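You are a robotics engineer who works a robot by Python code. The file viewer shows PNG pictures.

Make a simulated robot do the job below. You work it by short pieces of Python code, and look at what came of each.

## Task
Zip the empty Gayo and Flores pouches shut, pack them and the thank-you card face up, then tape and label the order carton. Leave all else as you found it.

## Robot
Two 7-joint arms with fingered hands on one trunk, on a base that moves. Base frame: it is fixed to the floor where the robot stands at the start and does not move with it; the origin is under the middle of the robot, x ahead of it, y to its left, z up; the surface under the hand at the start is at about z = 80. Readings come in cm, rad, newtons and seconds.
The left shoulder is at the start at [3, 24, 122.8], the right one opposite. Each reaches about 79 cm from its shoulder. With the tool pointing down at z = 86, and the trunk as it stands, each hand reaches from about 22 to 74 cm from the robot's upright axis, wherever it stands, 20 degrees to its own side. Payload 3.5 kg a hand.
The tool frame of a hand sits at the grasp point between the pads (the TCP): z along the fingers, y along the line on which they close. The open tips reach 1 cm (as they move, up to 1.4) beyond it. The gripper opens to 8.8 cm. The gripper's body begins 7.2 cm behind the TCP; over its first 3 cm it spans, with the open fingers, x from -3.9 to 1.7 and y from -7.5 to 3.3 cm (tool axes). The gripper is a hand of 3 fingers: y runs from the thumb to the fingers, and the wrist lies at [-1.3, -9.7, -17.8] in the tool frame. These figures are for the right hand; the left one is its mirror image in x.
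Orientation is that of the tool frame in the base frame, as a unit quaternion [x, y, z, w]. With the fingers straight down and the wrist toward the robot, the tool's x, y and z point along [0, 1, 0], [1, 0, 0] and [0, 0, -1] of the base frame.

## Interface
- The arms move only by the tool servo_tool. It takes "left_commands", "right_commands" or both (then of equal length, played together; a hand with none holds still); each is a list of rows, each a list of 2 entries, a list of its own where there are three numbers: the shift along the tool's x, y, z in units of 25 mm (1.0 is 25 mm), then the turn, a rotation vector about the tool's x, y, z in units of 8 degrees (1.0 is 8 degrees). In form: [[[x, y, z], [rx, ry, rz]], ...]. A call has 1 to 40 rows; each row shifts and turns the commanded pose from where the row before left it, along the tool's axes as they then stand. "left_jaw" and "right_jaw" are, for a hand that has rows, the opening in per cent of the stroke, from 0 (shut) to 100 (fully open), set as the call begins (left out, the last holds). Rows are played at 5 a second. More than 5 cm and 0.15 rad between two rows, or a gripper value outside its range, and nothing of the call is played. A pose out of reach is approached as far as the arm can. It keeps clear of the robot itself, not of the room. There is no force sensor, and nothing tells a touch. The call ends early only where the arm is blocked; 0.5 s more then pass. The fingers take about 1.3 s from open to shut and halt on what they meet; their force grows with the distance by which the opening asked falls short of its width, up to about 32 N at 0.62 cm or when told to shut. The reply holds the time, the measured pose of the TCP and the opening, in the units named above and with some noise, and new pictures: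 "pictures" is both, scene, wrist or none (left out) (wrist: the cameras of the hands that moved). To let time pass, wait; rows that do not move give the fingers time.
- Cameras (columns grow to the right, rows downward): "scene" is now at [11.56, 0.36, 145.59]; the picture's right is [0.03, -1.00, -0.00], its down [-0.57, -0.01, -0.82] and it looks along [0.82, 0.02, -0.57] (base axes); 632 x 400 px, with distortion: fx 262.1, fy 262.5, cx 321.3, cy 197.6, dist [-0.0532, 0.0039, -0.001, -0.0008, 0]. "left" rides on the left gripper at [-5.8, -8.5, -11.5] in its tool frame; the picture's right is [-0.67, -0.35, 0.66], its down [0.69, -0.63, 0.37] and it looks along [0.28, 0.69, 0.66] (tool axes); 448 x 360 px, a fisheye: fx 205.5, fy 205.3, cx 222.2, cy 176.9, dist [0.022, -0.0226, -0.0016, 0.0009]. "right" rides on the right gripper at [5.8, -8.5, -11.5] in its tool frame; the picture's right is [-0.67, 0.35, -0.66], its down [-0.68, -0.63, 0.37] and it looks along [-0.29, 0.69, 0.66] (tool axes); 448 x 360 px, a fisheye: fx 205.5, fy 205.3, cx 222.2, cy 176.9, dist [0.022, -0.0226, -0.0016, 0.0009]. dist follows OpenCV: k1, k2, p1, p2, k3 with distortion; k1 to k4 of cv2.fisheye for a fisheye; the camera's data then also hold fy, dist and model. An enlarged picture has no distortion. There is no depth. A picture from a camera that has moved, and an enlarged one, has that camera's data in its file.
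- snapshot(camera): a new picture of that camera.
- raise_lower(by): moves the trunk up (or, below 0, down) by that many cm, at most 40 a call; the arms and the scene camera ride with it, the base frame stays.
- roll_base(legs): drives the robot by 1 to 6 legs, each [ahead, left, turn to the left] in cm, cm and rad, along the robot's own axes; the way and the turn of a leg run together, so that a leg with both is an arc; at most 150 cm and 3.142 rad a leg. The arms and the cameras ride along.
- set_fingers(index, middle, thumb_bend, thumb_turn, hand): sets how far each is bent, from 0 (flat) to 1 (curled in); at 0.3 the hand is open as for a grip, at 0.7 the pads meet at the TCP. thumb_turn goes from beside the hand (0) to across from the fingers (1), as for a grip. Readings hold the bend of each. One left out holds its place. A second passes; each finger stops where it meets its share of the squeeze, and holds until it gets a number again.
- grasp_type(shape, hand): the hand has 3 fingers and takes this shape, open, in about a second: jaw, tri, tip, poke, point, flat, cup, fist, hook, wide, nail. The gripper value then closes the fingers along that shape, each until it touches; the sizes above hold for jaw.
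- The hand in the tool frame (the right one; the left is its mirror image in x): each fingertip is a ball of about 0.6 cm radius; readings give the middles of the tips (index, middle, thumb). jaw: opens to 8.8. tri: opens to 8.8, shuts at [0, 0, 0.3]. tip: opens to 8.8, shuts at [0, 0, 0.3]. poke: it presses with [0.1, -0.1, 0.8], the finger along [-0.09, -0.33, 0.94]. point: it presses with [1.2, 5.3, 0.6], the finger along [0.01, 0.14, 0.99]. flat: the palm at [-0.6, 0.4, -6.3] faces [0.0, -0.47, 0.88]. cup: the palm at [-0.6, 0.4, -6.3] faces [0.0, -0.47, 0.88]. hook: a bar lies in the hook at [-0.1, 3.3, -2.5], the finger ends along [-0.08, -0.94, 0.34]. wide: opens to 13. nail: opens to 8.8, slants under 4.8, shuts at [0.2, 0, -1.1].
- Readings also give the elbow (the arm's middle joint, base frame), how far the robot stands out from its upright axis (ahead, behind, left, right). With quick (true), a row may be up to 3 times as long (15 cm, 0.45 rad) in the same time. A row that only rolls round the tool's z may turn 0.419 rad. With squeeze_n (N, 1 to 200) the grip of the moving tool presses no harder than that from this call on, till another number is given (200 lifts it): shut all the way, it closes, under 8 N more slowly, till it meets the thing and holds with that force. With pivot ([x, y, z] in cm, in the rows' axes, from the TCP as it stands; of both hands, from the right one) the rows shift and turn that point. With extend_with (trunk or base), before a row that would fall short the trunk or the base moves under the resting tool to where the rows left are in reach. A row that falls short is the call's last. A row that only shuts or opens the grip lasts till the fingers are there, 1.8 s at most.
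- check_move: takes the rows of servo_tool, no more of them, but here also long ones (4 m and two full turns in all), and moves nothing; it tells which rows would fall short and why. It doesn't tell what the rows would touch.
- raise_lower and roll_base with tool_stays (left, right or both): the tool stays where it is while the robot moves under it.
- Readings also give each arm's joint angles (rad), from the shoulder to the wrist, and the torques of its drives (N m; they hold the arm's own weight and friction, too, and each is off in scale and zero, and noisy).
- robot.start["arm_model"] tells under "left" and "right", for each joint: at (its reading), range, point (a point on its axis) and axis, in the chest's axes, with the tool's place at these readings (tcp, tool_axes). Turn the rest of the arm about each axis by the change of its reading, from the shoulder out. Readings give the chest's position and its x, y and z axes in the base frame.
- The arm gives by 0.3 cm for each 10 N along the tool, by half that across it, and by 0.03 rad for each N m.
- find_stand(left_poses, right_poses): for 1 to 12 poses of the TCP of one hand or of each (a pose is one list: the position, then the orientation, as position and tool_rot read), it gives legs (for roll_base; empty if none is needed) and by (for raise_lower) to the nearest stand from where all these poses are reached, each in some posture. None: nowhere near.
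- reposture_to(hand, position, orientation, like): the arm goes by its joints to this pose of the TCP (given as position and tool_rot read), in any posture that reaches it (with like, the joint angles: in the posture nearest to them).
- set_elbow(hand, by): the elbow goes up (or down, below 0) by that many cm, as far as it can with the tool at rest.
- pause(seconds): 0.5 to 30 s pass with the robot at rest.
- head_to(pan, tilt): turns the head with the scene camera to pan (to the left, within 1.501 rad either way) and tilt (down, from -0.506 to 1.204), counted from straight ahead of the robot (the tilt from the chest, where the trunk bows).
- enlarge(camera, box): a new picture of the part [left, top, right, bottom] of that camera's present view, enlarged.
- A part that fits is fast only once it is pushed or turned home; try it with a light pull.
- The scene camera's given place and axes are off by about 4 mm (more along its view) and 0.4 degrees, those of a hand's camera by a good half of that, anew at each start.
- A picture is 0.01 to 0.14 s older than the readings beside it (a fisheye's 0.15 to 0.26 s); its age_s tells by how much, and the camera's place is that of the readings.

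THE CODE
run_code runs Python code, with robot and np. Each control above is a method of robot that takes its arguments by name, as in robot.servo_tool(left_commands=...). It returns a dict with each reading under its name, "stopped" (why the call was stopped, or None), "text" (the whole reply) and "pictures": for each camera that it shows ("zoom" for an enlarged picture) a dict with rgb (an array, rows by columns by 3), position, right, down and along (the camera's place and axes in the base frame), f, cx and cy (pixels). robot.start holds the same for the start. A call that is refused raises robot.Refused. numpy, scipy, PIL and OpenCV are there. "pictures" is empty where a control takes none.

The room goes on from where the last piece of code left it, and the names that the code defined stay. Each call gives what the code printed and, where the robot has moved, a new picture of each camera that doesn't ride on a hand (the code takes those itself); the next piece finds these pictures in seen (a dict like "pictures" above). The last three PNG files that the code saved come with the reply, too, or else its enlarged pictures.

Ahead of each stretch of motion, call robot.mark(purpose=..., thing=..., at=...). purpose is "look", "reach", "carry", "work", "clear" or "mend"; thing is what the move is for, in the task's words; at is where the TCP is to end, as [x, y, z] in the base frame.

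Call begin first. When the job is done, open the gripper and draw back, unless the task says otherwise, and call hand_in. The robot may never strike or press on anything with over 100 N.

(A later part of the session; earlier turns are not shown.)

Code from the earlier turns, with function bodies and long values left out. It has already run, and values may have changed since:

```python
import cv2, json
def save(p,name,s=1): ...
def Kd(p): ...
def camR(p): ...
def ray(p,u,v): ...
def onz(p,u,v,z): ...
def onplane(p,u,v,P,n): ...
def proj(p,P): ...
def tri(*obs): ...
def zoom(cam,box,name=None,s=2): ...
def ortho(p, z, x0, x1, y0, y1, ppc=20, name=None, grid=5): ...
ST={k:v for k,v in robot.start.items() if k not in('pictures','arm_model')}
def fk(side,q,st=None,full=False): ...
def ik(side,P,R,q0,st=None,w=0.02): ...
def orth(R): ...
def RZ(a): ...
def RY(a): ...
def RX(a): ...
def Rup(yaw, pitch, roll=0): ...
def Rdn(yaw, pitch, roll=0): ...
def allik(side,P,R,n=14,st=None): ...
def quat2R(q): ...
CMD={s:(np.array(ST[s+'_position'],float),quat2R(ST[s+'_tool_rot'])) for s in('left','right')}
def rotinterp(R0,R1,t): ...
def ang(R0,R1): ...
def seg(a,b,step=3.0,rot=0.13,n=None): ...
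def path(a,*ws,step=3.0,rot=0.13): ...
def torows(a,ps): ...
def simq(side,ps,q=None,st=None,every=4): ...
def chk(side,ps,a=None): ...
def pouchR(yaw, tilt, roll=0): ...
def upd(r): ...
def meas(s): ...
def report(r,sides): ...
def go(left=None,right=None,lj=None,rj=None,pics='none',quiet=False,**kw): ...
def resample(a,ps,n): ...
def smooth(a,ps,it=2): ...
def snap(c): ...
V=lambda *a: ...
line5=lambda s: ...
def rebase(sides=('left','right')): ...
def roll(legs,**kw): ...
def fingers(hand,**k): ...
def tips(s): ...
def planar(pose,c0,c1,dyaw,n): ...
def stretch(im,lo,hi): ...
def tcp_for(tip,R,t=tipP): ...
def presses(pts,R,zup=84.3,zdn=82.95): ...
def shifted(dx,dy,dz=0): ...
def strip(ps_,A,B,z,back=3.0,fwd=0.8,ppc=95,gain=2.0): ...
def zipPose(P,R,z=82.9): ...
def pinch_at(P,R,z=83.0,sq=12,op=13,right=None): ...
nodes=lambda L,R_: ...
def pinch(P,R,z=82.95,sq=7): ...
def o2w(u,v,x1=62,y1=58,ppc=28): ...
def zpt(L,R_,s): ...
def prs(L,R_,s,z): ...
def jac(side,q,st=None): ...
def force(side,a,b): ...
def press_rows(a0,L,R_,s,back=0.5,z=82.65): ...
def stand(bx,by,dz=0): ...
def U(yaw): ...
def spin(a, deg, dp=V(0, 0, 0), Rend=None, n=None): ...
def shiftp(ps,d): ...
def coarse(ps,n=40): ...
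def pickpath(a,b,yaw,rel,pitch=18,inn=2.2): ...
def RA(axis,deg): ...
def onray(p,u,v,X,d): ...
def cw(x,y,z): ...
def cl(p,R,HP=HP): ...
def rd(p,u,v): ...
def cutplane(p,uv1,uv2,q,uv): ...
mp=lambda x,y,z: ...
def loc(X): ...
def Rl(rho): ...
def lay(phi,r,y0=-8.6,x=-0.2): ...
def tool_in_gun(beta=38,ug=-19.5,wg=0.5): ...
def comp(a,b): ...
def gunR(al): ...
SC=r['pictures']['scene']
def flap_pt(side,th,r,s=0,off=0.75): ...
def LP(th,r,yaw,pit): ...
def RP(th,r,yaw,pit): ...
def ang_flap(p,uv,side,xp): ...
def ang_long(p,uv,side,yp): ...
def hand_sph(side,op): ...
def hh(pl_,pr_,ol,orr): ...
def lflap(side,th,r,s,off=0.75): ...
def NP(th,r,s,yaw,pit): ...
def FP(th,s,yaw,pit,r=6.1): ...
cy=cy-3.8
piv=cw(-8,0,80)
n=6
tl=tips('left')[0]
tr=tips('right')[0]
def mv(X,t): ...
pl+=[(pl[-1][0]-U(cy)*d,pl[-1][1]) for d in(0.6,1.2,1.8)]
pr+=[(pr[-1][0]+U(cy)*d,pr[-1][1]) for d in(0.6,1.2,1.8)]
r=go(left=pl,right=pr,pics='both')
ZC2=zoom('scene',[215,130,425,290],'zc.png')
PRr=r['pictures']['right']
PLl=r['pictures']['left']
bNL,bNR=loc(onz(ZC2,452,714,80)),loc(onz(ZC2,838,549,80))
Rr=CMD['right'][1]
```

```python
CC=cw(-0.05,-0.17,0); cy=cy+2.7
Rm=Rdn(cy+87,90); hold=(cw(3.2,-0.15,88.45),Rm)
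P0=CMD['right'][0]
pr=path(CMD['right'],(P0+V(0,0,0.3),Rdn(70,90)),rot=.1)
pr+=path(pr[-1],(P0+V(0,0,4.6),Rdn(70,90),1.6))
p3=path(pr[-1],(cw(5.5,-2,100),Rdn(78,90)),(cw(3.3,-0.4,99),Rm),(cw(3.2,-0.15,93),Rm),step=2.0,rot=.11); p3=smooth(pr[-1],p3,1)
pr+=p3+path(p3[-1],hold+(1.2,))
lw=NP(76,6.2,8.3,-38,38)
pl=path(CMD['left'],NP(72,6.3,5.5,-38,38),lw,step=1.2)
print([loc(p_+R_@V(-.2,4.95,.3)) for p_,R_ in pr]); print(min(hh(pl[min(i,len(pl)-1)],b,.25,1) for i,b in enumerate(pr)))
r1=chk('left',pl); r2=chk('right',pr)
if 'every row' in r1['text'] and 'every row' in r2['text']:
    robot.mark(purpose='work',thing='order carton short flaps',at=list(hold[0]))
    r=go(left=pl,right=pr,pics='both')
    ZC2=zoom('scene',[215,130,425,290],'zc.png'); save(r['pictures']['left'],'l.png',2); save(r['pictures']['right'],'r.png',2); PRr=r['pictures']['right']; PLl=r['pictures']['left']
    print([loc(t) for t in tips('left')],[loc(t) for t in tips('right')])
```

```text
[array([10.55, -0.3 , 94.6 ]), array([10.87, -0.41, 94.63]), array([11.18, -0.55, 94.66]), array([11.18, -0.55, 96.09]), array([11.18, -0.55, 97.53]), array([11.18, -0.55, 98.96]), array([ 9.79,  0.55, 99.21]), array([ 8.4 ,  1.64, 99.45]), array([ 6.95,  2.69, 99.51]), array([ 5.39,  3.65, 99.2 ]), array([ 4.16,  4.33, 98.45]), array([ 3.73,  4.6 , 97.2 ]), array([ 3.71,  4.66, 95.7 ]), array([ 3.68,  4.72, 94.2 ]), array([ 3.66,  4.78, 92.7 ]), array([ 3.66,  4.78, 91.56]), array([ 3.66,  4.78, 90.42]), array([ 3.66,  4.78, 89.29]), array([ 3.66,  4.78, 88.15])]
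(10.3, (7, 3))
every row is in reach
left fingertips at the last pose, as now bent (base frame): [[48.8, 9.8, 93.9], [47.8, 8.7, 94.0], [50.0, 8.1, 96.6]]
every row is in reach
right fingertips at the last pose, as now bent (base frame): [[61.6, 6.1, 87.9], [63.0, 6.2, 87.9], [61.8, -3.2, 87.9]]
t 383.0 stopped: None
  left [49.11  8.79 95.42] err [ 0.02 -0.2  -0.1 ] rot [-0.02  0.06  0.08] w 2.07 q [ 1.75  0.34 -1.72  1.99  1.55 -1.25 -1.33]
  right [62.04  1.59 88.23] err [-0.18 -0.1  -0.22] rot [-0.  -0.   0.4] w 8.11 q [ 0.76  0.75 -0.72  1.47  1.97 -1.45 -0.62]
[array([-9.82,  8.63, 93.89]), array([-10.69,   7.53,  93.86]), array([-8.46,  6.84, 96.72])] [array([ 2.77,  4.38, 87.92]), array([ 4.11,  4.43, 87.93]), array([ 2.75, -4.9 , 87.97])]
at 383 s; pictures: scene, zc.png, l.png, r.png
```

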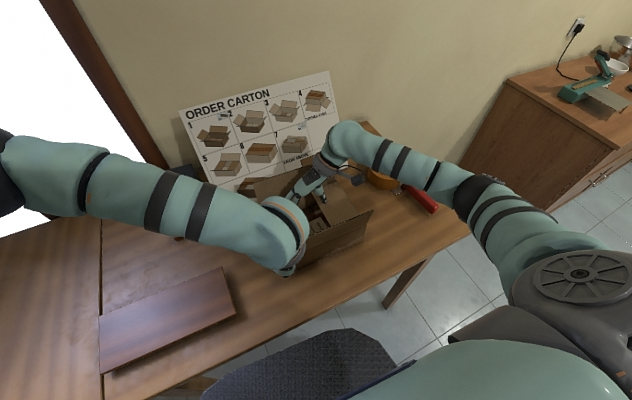

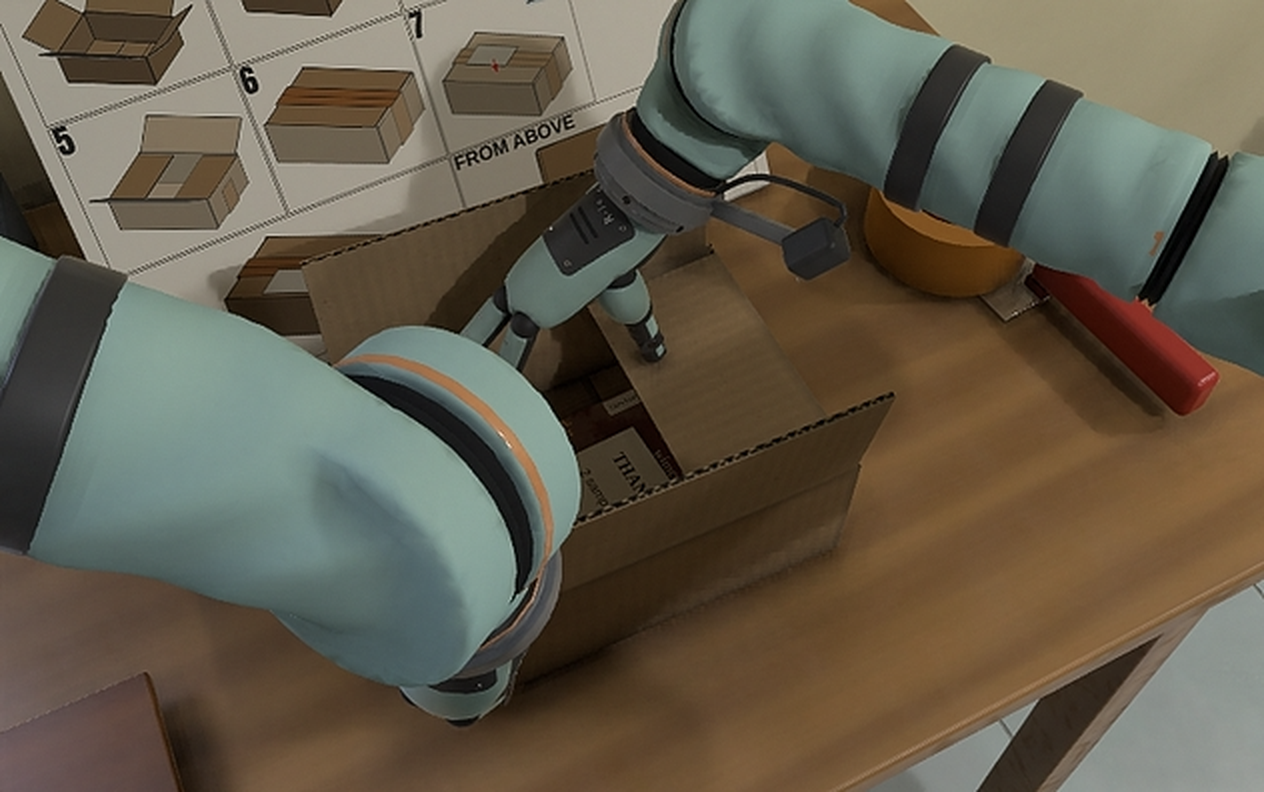

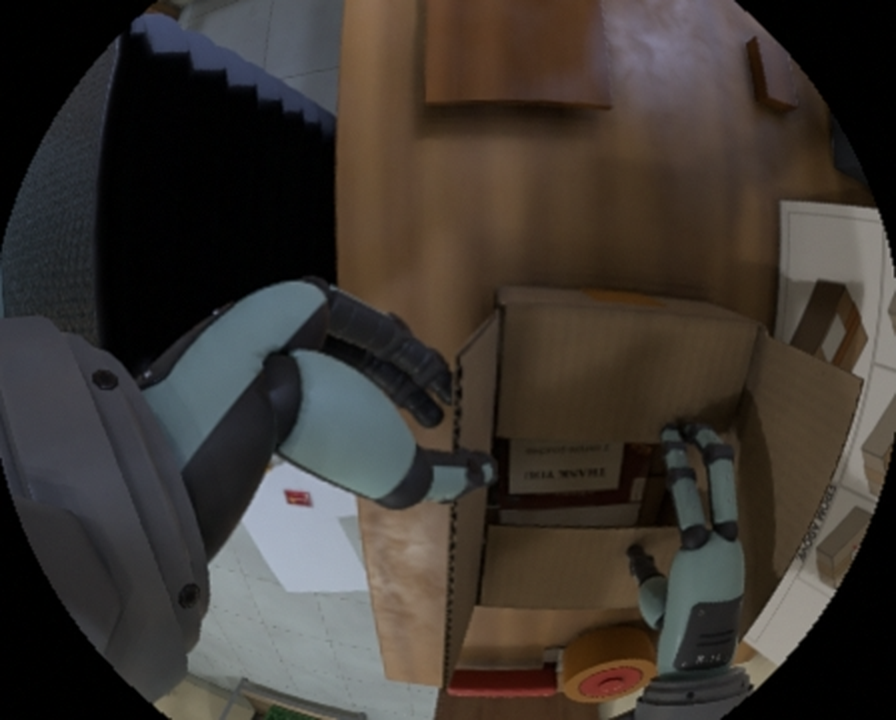

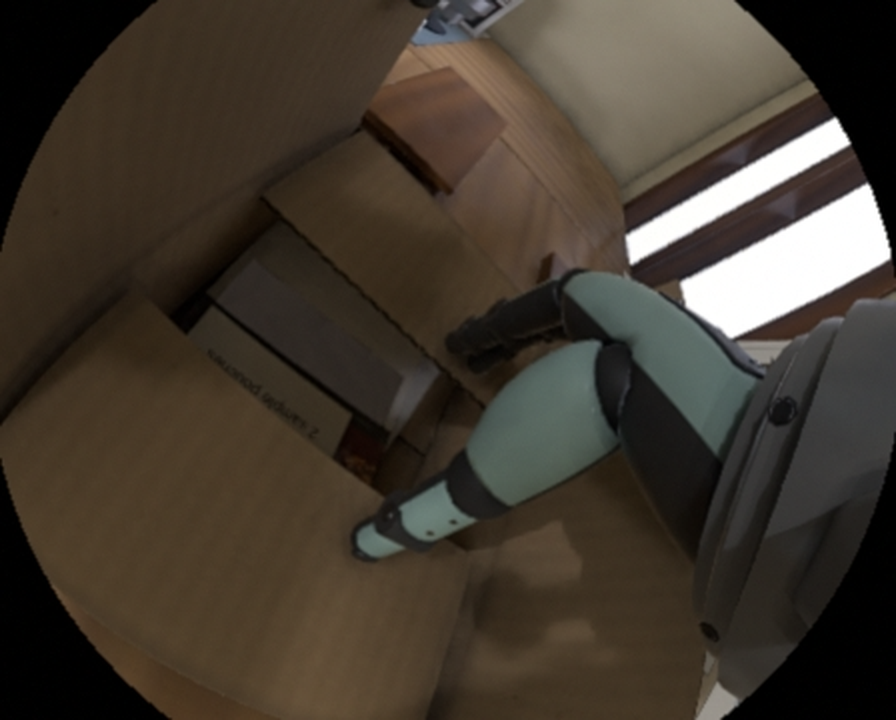

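```python
print('far L tip',loc(tri((ZC2,303,263),(PLl,862/2,380/2))[0]),'near R tip',loc(tri((ZC2,894,394),(PLl,445/2,690/2))[0]))
K=[88,100,112,124,136,148,160,171,178]
al=[NP(a,6.2-0.2*max(0,a-90)/90,8.3,-38,38+4*max(0,a-90)/90) for a in K]
print([hh(a,CMD['right'],.25,1)[0] for a in al])
robot.mark(purpose='work',thing='order carton near long flap',at=list(al[-1][0]))
r=go(left=al,pics='both')
ZC2=zoom('scene',[215,130,425,290],'zc.png'); save(r['pictures']['left'],'l.png',2); PLl=r['pictures']['left']; PRr=snap('right'); save(PRr,'r.png',2)
print([loc(t) for t in tips('left')],[loc(t) for t in tips('right')],ST['left_joint torques'])
```

```text
far L tip [ 9.78 10.72 95.49] near R tip [ -9.39 -10.88  96.25]
[9.6, 8.5, 7.3, 6.2, 5.2, 4.5, 3.3, 2.5, 2.2]
t 385.3 stopped: None
  left [57.03  9.48 90.9 ] err [-0.33  0.07  0.32] rot [-0.05  0.07  0.31] w 2.31 q [ 1.61  0.33 -1.73  1.63  1.67 -1.19 -1.75]
[array([-1.85,  8.87, 89.46]), array([-2.73,  7.8 , 89.48]), array([-0.57,  7.16, 92.08])] [array([ 2.61,  4.3 , 88.11]), array([ 4.12,  4.29, 88.13]), array([ 2.55, -4.91, 88.21])] [9.75, 3.07, 3.67, -2.4, -0.52, -0.24, -0.05]
at 385 s; pictures: scene, zc.png, l.png, r.png
```

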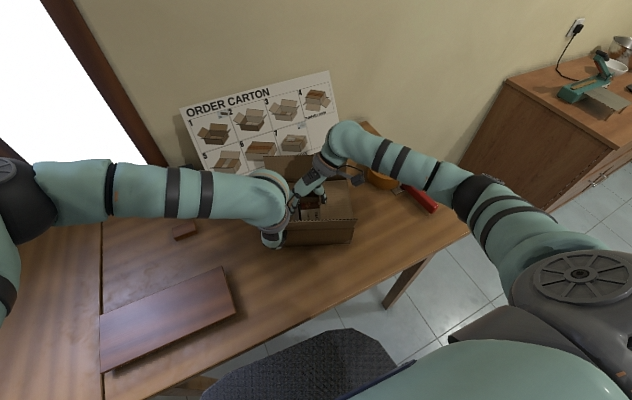

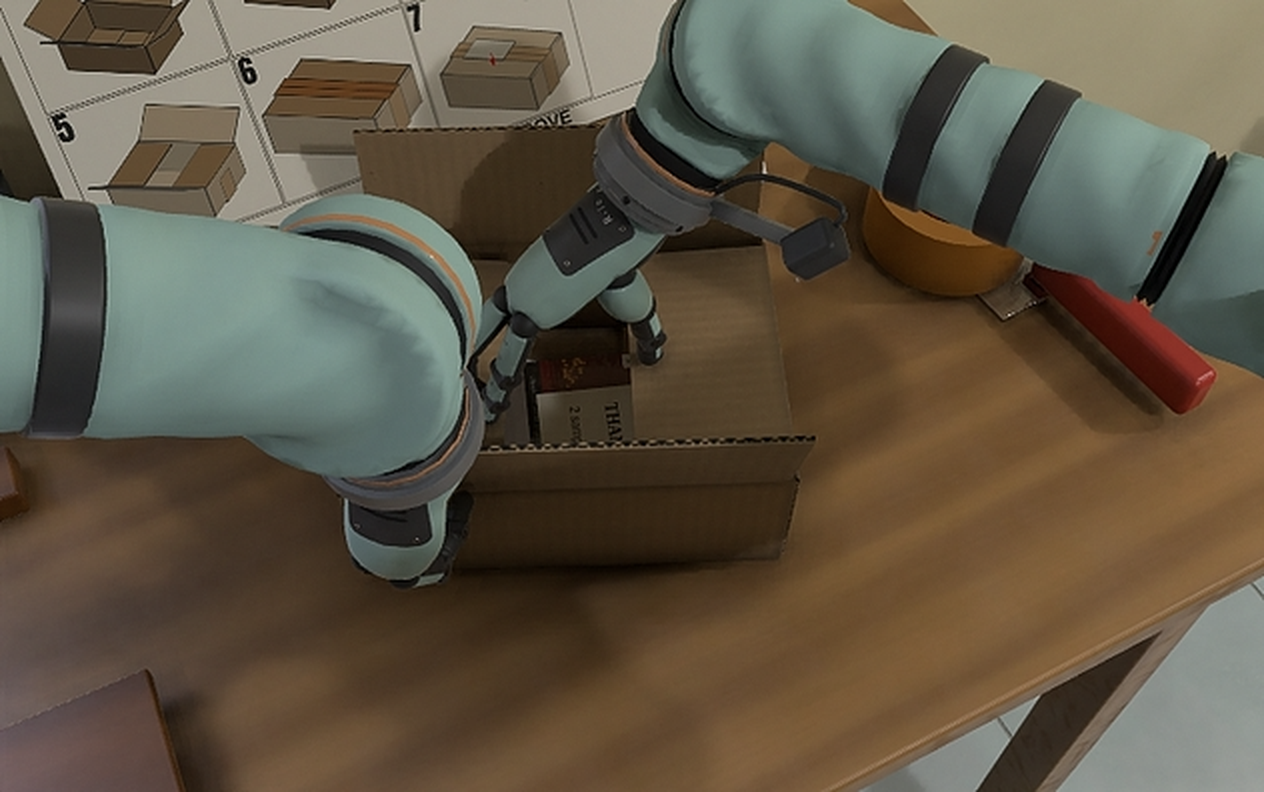

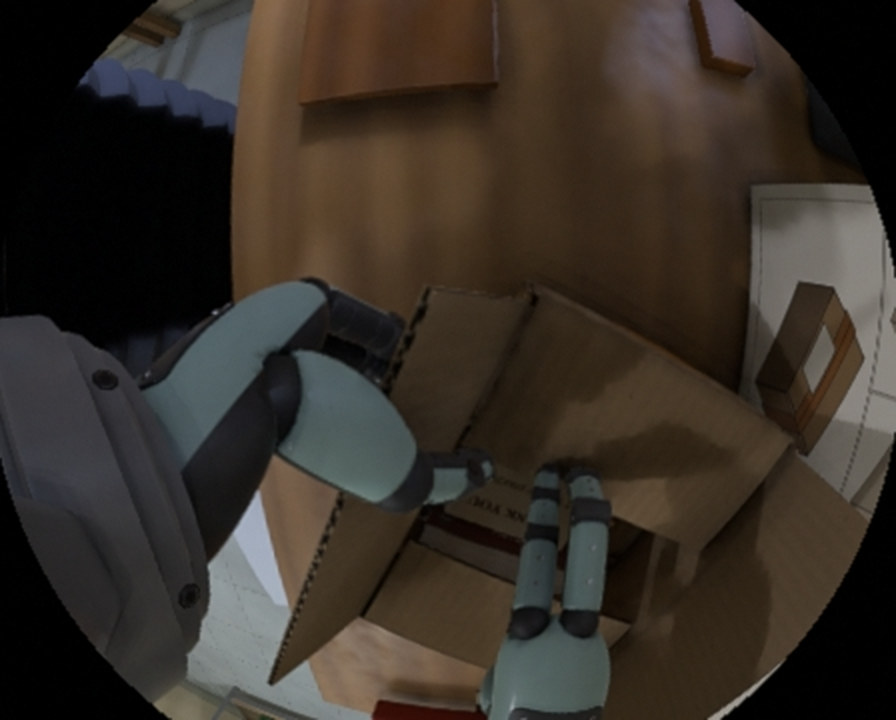

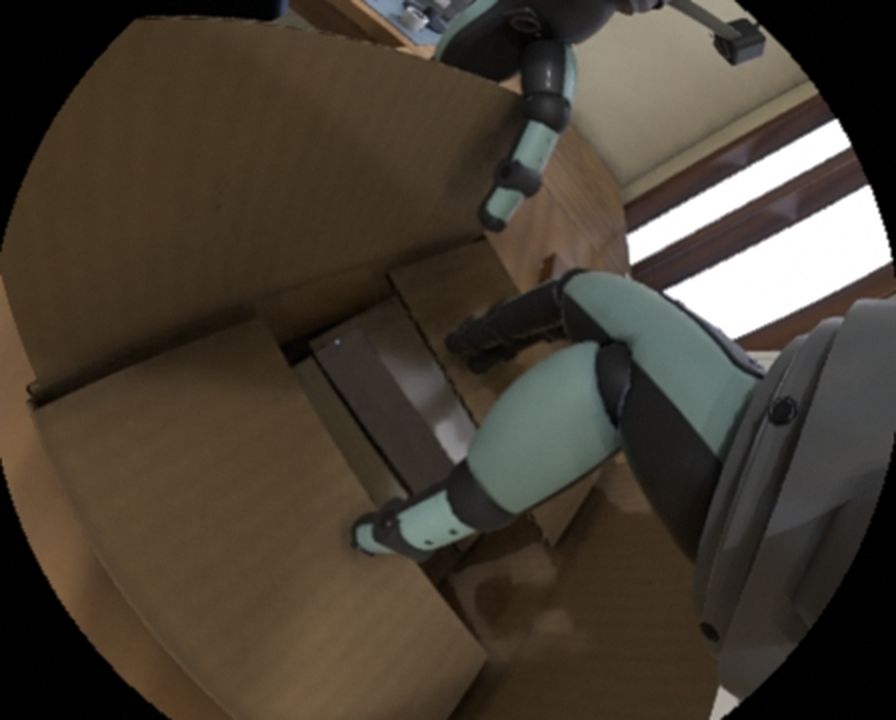

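```python
print('base NR',loc(onz(ZC2,780,558,80)),'base near',loc(onz(ZC2,470,570,80)))
print('NR',loc(onz(ZC2,797,478,88)),'FR',loc(onz(ZC2,763,245,88)))
print('left cam',[loc(onz(PLl,u/2,v/2,88)) for u,v in((531,284),(792,440),(363,617))])
print('near R tip',loc(tri((ZC2,815,437),(PLl,272/2,683/2))[0]),'far L tip',loc(tri((ZC2,354,131),(PLl,868/2,520/2))[0]))
print('poster BL now',onz(PLl,750/2,185/2,80))
SCn=snap('scene'); save(np.hstack([cv2.resize(SC['rgb'][60:240,165:360],None,fx=3,fy=3,interpolation=cv2.INTER_CUBIC),cv2.resize(SCn['rgb'][60:240,165:360],None,fx=3,fy=3,interpolation=cv2.INTER_CUBIC)]),'cmp.png')
Lf=zoom('left',[150,125,290,265],'lf.png')
Lg=zoom('left',[345,80,448,270],'lg.png')
```

```text
base NR [-7.54 -8.19 80.  ] base near [-1.16  7.58 80.  ]
NR [-7.33 -8.28 88.  ] FR [  7.23 -14.29  88.  ]
left cam [array([ 0.7 , 13.31, 88.  ]), array([15.24,  6.97, 88.  ]), array([-7.5 , -7.62, 88.  ])]
near R tip [-9.86 -6.6  95.73] far L tip [19.14  5.1  93.4 ]
poster BL now [73.12 23.3  80.  ]
at 385 s; pictures: cmp.png, lf.png, lg.png
```

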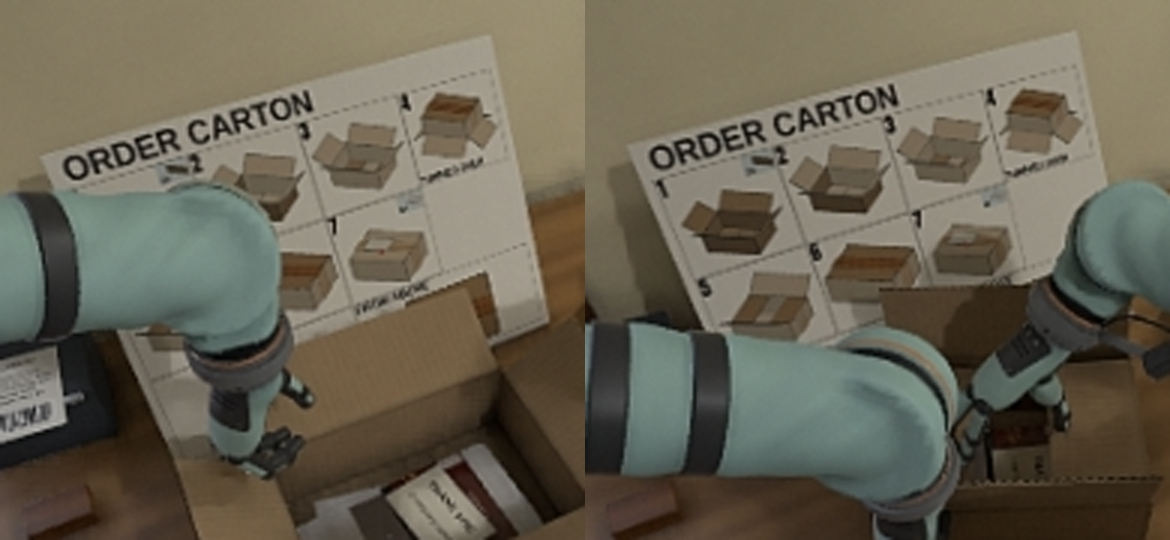

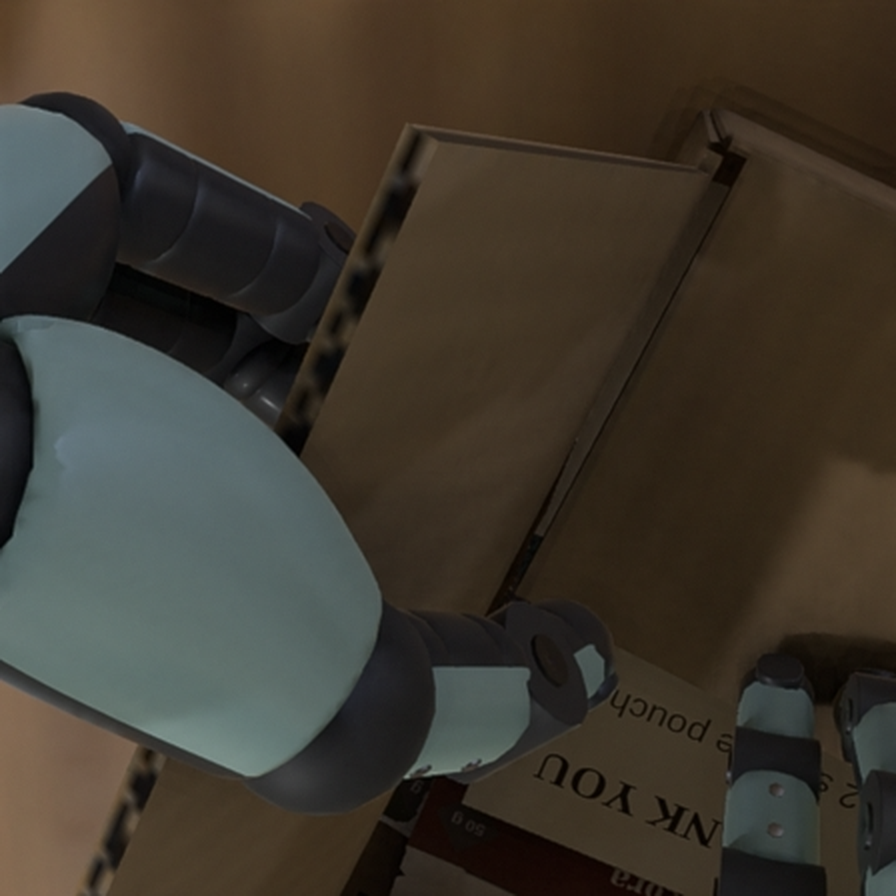

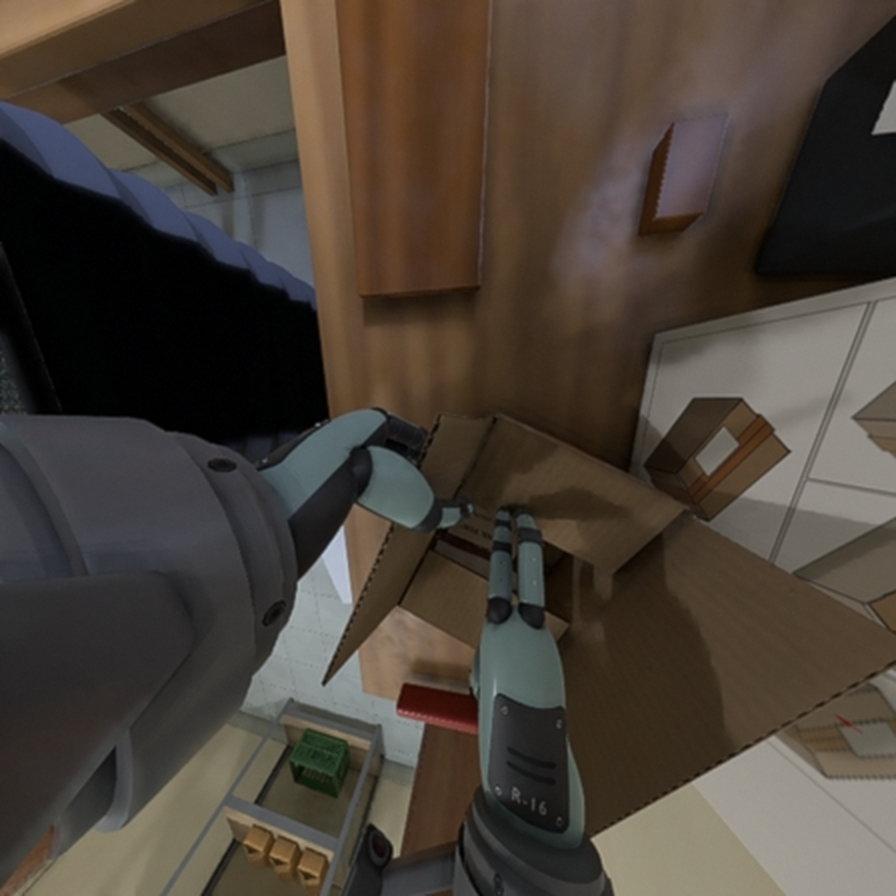

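```python
robot.mark(purpose='mend',thing='order carton',at=list(cw(-8.3,5.7,91)))
up=(CMD['right'][0]+V(0,0,0.8),CMD['right'][1])
a=(CMD['left'][0]+V(0,0,0.45)-U(-18)*0.7,CMD['left'][1])
r=go(left=[a],right=[up])
r=fingers('left',index=0.72,middle=0.72,thumb_bend=0.72)
c0=cw(3.95,-0.55,0); c1=cw(0,-0.15,0)
ps=planar(CMD['left'],c0,c1,21.5,8)
r1=chk('left',ps)
if 'every row' in r1['text']:
    r=go(left=ps,pics='both')
    ZC2=zoom('scene',[215,130,425,290],'zc.png'); save(r['pictures']['left'],'l.png',2); PLl=r['pictures']['left']; PRr=snap('right'); save(PRr,'r.png',2)
    print([loc(t) for t in tips('left')],[loc(t) for t in tips('right')],ST['left_joint torques'])
```

```text
t 386.7 stopped: None
  left [56.58  9.57 91.18] err [-0.11 -0.05  0.15] rot [-0.12 -0.13  0.28] w 2.14 q [ 1.62  0.33 -1.73  1.67  1.65 -1.19 -1.71]
  right [62.13  1.53 88.93] err [-0.09 -0.16 -0.32] rot [-0.11 -0.    0.4 ] w 7.53 q [ 0.77  0.76 -0.72  1.49  1.98 -1.46 -0.6 ]
t 387.8 None [-0.19 -0.07  0.04] [[-0.62, 1.36, 0.34], [0.91, 0.9, 0.26], [0.07, -1.73, 0.3]] [0.63, 0.67, 0.63, 1.0]
every row is in reach
left fingertips at the last pose, as now bent (base frame): [[49.6, 7.6, 89.8], [49.5, 6.1, 90.1], [51.4, 6.4, 92.1]]
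t 389.9 stopped: None
  left [50.12  6.69 91.1 ] err [-0.01 -0.21  0.07] rot [-0.14  0.03  0.05] w 1.51 q [ 1.72  0.14 -1.77  1.71  1.66 -1.28 -1.05]
[array([-8.88,  6.36, 89.96]), array([-9.01,  4.81, 90.85]), array([-7.22,  5.14, 92.24])] [array([ 2.85,  4.3 , 88.62]), array([ 4.21,  4.43, 88.61]), array([ 2.8 , -4.75, 88.76])] [9.34, 2.7, 7.3, 0.28, 0.14, 0.12, -0.07]
at 391 s; pictures: scene, zc.png, l.png, r.png
```

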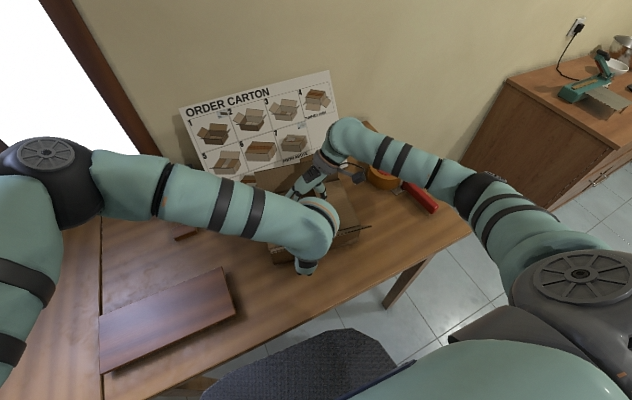

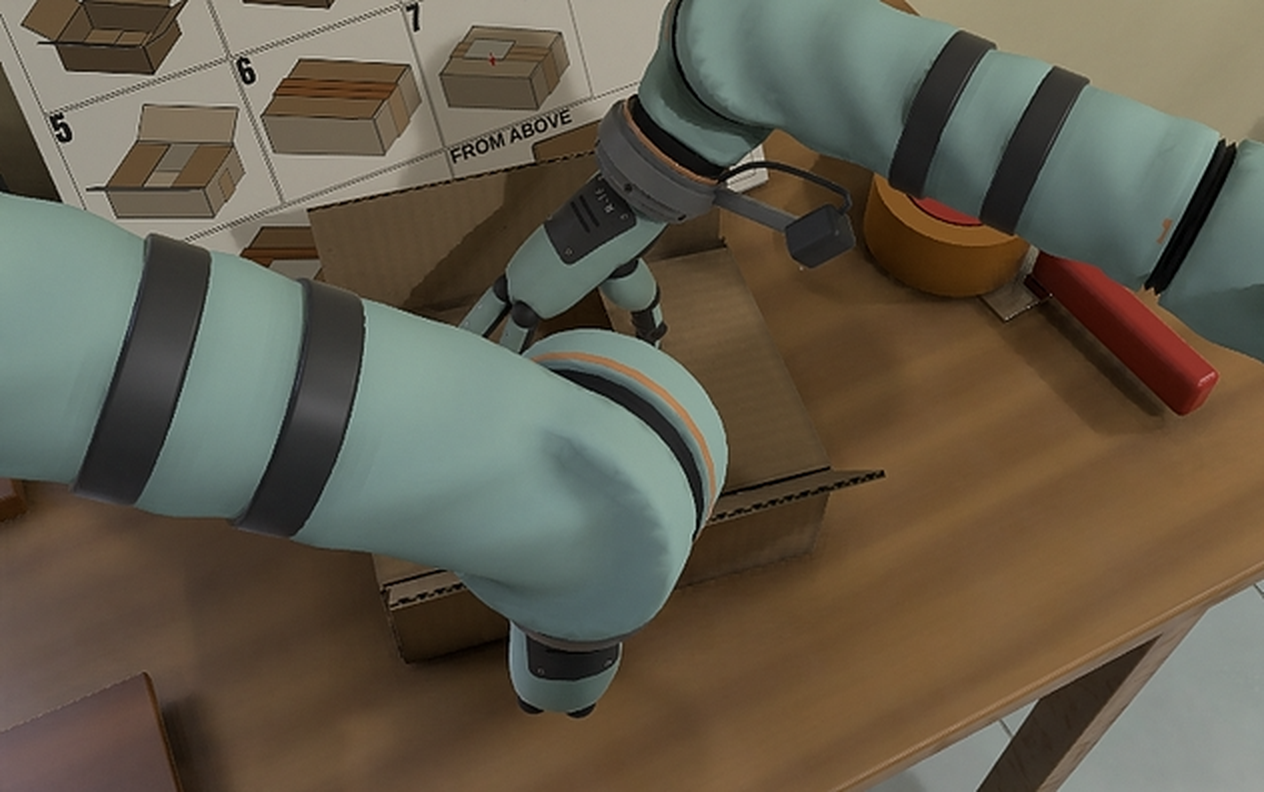

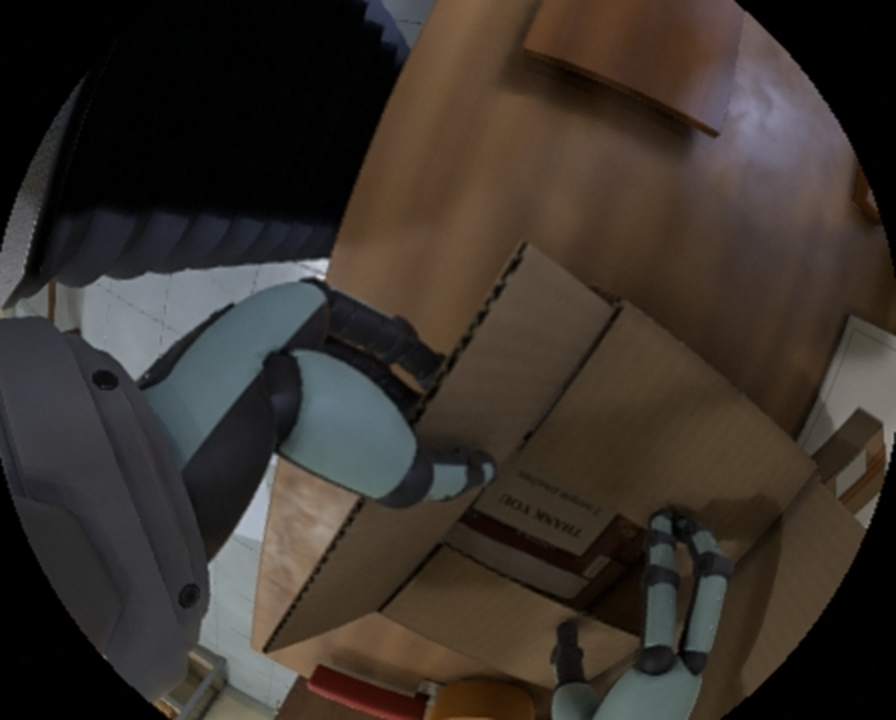

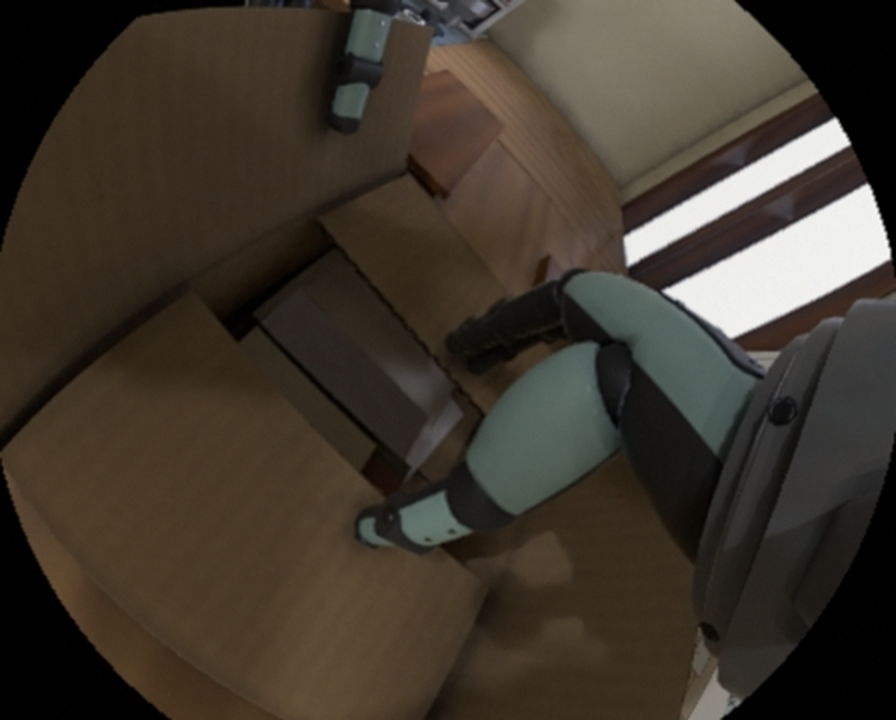

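```python
print('base NL',loc(onz(ZC2,406,661,80)),'base NR',loc(onz(ZC2,812,556,80)))
print([loc(onz(ZC2,*uv,88)) for uv in((382,590),(831,470),(724,243))])
print('left cam',[loc(onz(PLl,u/2,v/2,88)) for u,v in((622,298),(815,470),(383,610))])
print('near tips',loc(tri((ZC2,885,474),(PLl,264/2,652/2))[0]),loc(tri((ZC2,389,607),(PLl,524/2,241/2))[0]))
print('poster BL',onz(PLl,850/2,316/2,80))
```

```text
base NL [-4.57 12.37 80.  ] base NR [-8.04 -9.89 80.  ]
[array([-4.47, 12.51, 88.  ]), array([ -7.49, -10.12,  88.  ]), array([  8.37, -12.29,  88.  ])]
left cam [array([-4.82, 12.53, 88.  ]), array([10.65, 10.01, 88.  ]), array([-7.69, -9.69, 88.  ])]
near tips [-12.26  -8.86  95.24] [-9.42 12.64 95.7 ]
poster BL [73.15 23.22 80.  ]
at 391 s; pictures: none, as the robot has not moved
```

```python
ps=path(CMD['left'],(CMD['left'][0]+cw(-3.3,-0.5,0)-CC,RZ(7)@CMD['left'][1]),step=0.9)
r=go(left=ps)
tL=V(0.2,3.7,0.33)
r=go(left=[CMD['left']],lj=70,pics='both')
ZC2=zoom('scene',[215,130,425,290],'zc.png'); save(r['pictures']['left'],'l.png',2); PLl=r['pictures']['left']; PRr=snap('right'); save(PRr,'r.png',2)
print([loc(t) for t in tips('left')],[loc(t) for t in tips('right')],ST['left_joint torques'])
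```

```text
t 394.0 stopped: None
  left [46.84  6.18 91.19] err [-0.02 -0.03  0.16] rot [-0.18  0.14  0.18] w 1.58 q [ 1.76  0.06 -1.77  1.74  1.68 -1.3  -0.82]
t 395.3 stopped: None
  left [46.82  6.15 91.16] err [-0.04 -0.06  0.13] rot [-0.33  0.15  0.11] w 6.39 q [ 1.76  0.06 -1.77  1.73  1.68 -1.3  -0.82]
[array([-14.05,   6.18,  88.21]), array([-14.25,   4.78,  88.33]), array([-8.91,  4.58, 94.39])] [array([ 2.8 ,  4.16, 88.55]), array([ 4.23,  4.43, 88.61]), array([ 2.88, -4.55, 88.81])] [9.21, 2.95, 6.89, 0.26, 0.12, 0.08, -0.07]
at 396 s; pictures: scene, zc.png, l.png, r.png
```

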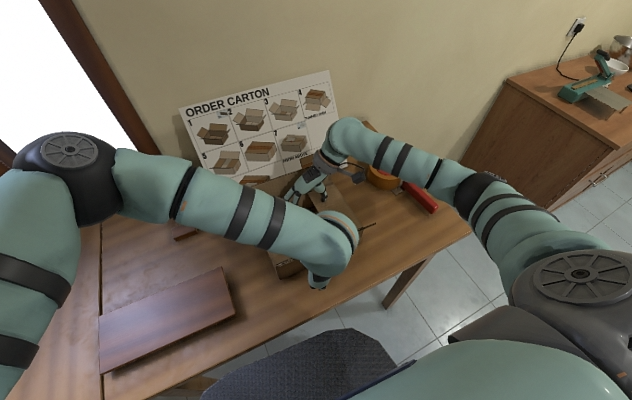

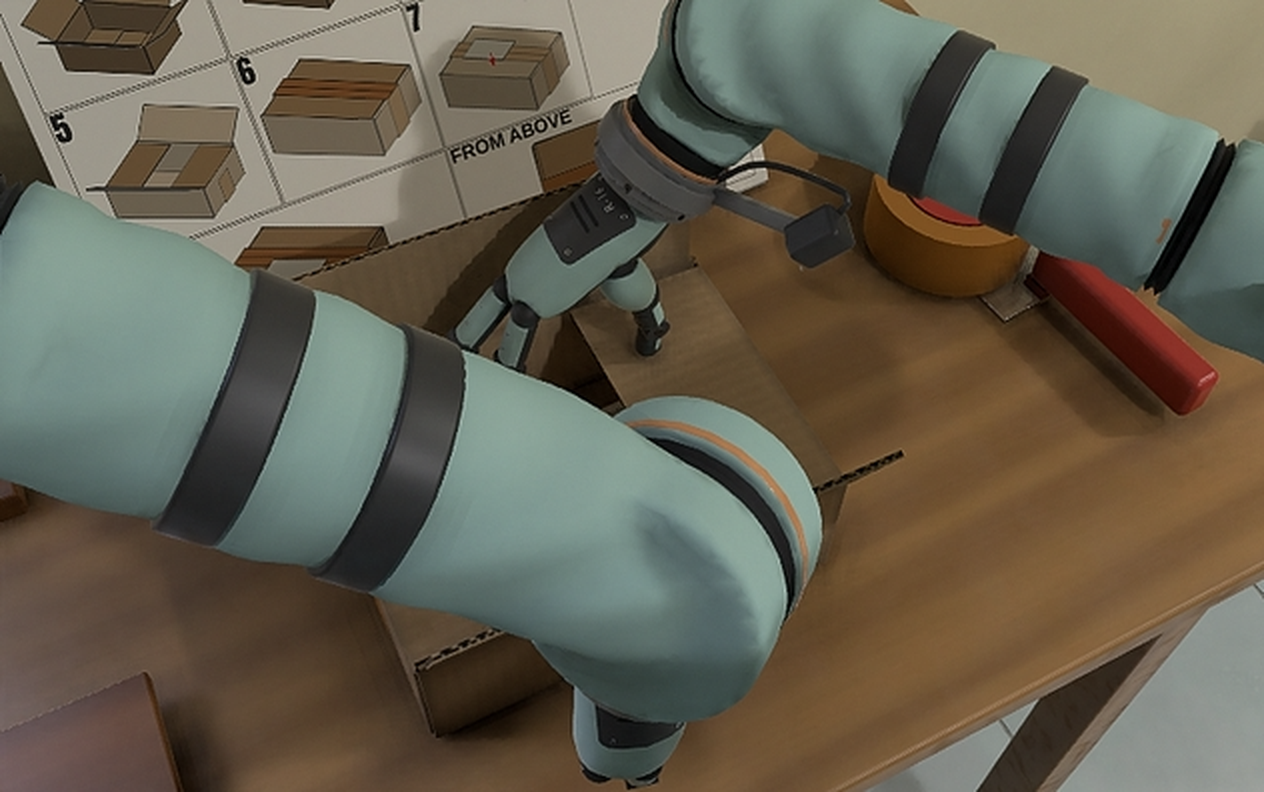

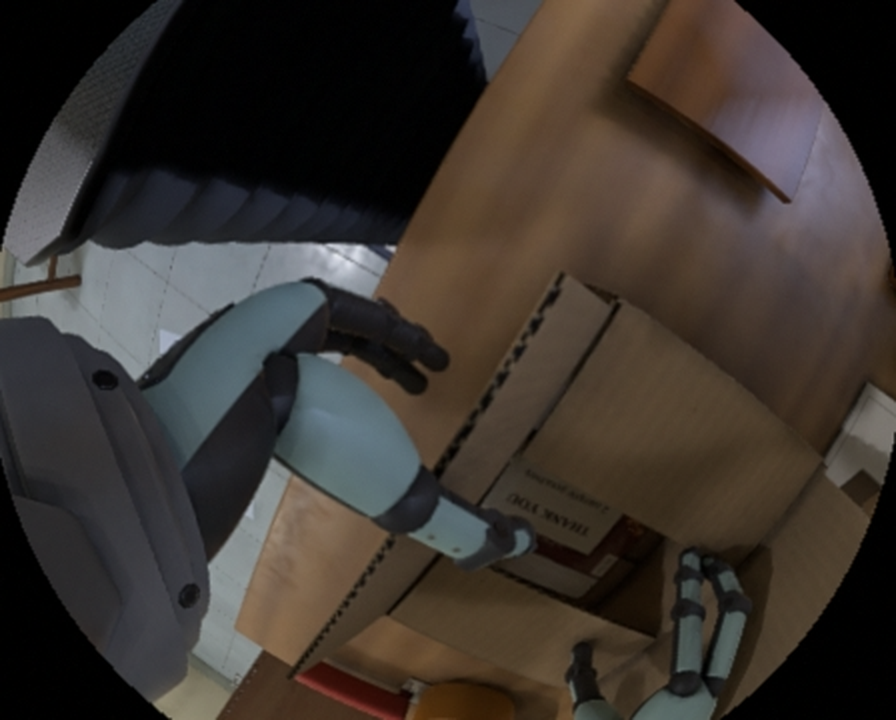

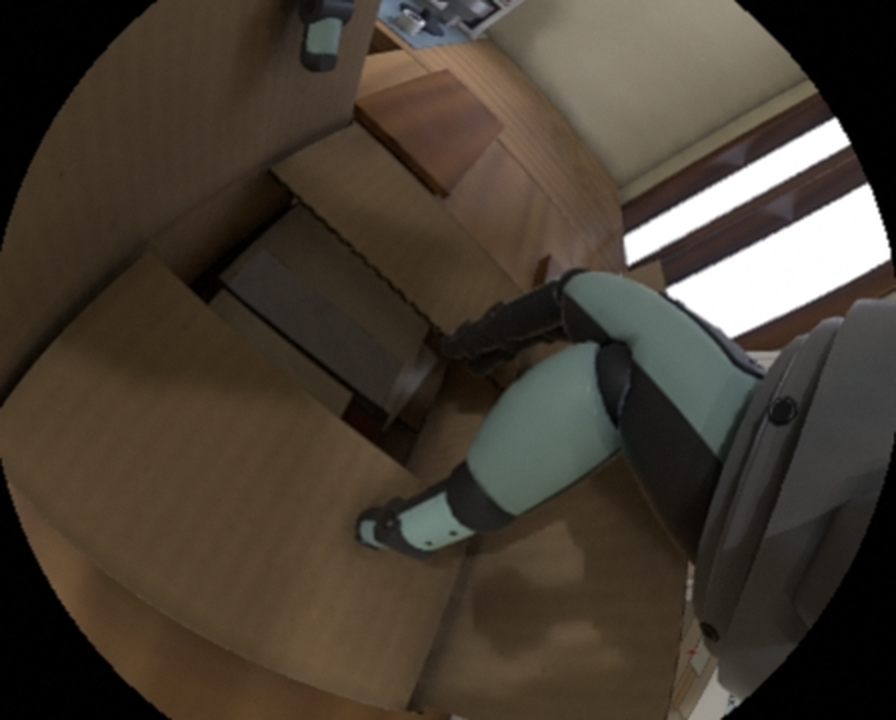

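```python
print('base NL',loc(onz(ZC2,437,737,80)))
print([loc(onz(ZC2,*uv,88)) for uv in((415,667),(846,480),(696,264))])
print('left cam',[loc(onz(PLl,u/2,v/2,88)) for u,v in((620,298),(823,460),(388,617))])
print('near tips',loc(tri((ZC2,903,453),(PLl,290/2,678/2))[0]),loc(tri((ZC2,418,668),(PLl,562/2,271/2))[0]))
print('short tips (right cam)',[loc(onz(PRr,u/2,v/2,87.9)) for u,v in((271,171),(490,375),(152,252),(470,520))])
Rz_=zoom('right',[170,130,290,250],'rz.png')
```

```text
base NL [-9.03 12.27 80.  ]
[array([-8.73, 12.36, 88.  ]), array([ -8.33, -10.51,  88.  ]), array([  7.59, -10.09,  88.  ])]
left cam [array([-9.14, 12.44, 88.  ]), array([ 6.57, 12.62, 88.  ]), array([ -8.59, -10.39,  88.  ])]
near tips [-11.93  -9.96  95.69] [-12.48  12.19  95.87]
short tips (right cam) [array([-8.65,  4.96, 87.9 ]), array([ 5.68,  5.36, 87.9 ]), array([-8.59, -2.01, 87.9 ]), array([ 7.25, -1.95, 87.9 ])]
at 398 s; pictures: rz.png
```

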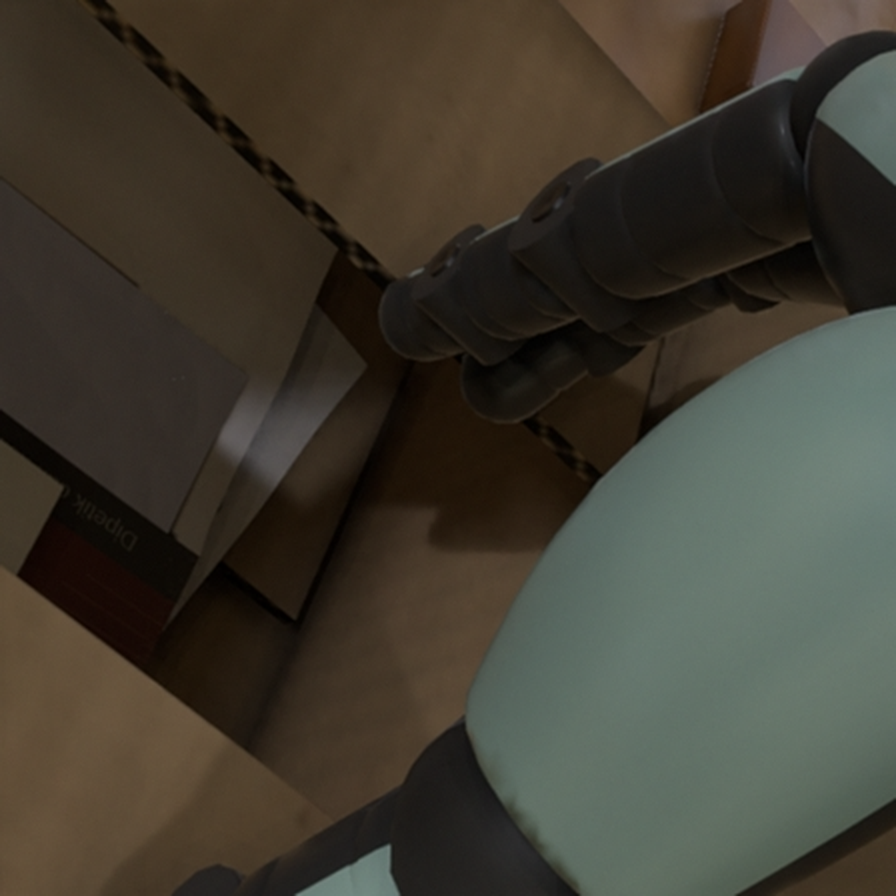

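```python
CC=cw(-0.55,1.25,0); cy=cy+1.1
Rm=Rdn(cy+87,90); hold=(cw(3.3,-0.15,88.55),Rm)
pr=path(CMD['right'],(CMD['right'][0]+V(0,0,3.4),CMD['right'][1]),(cw(3.3,-0.15,93),Rm),step=1.3)
pr+=path(pr[-1],hold+(1.2,))
def NP2(th,s=6): return NP(th,6.3-0.2*min(1,max(0,th-90)/90),s,3,42)
pl=path(CMD['left'],NP2(35,5.3),NP2(52),step=1.2)
al=[NP2(a) for a in (62,72,82,92,102,112)]; al2=[NP2(a) for a in (124,136,148,160,171,178)]
print([hh(a,hold,.7,1) for a in al+al2])
r1=chk('left',pl+al+al2); r2=chk('right',pr)
if 'every row' in r1['text'] and 'every row' in r2['text']:
    r=go(left=pl,right=pr,rj=100)
    print([loc(t) for t in tips('right')])
    robot.mark(purpose='work',thing='order carton near long flap',at=list(al2[-1][0]))
    r=go(left=al,pics='both')
    ZC2=zoom('scene',[215,130,425,290],'zc.png'); save(r['pictures']['left'],'l.png',2); PLl=r['pictures']['left']; PRr=snap('right'); save(PRr,'r.png',2)
    print([loc(t) for t in tips('left')],[loc(t) for t in tips('right')],ST['left_joint torques'])
```

```text
[(9.2, (7, 6)), (8.5, (7, 6)), (7.8, (7, 6)), (7.0, (7, 6)), (6.3, (7, 6)), (5.6, (7, 6)), (4.5, (7, 5)), (3.5, (7, 5)), (2.6, (7, 5)), (1.9, (7, 5)), (1.5, (7, 5)), (1.5, (7, 4))]
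every row is in reach
left fingertips at the last pose, as now bent (base frame): [[55.9, 9.3, 89.1], [56.1, 7.9, 89.1], [60.9, 9.1, 94.6]]
every row is in reach
right fingertips at the last pose, as now bent (base frame): [[60.9, 7.2, 87.9], [62.3, 7.4, 88.0], [61.6, -1.6, 88.2]]
t 402.5 stopped: None
  left [47.75  8.05 95.47] err [ 0.04 -0.14 -0.1 ] rot [-0.23  0.09 -0.09] w 6.42 q [ 1.87  0.14 -1.73  1.79  1.83 -1.35 -0.65]
  right [61.48  2.66 88.19] err [-0.22 -0.32 -0.36] rot [-0.    0.11  0.33] w 8.66 q [ 0.77  0.74 -0.74  1.49  1.96 -1.45 -0.61]
[array([ 2.79,  4.27, 87.92]), array([ 4.15,  4.61, 87.9 ]), array([ 2.78, -5.42, 88.06])]
t 404.1 stopped: None
  left [53.62  8.66 97.11] err [-0.19 -0.01 -0.04] rot [-0.32  0.37 -0.12] w 6.44 q [ 1.83  0.22 -1.7   1.66  1.9  -1.37 -0.87]
[array([-6.5 ,  6.7 , 94.26]), array([-6.59,  5.27, 94.14]), array([-1.55,  6.16, 99.75])] [array([ 2.87,  4.22, 87.91]), array([ 4.33,  4.49, 87.91]), array([ 2.96, -5.48, 88.13])] [11.08, 3.7, 6.64, -1.62, -0.43, -0.28, -0.03]
at 404 s; pictures: scene, zc.png, l.png, r.png
```

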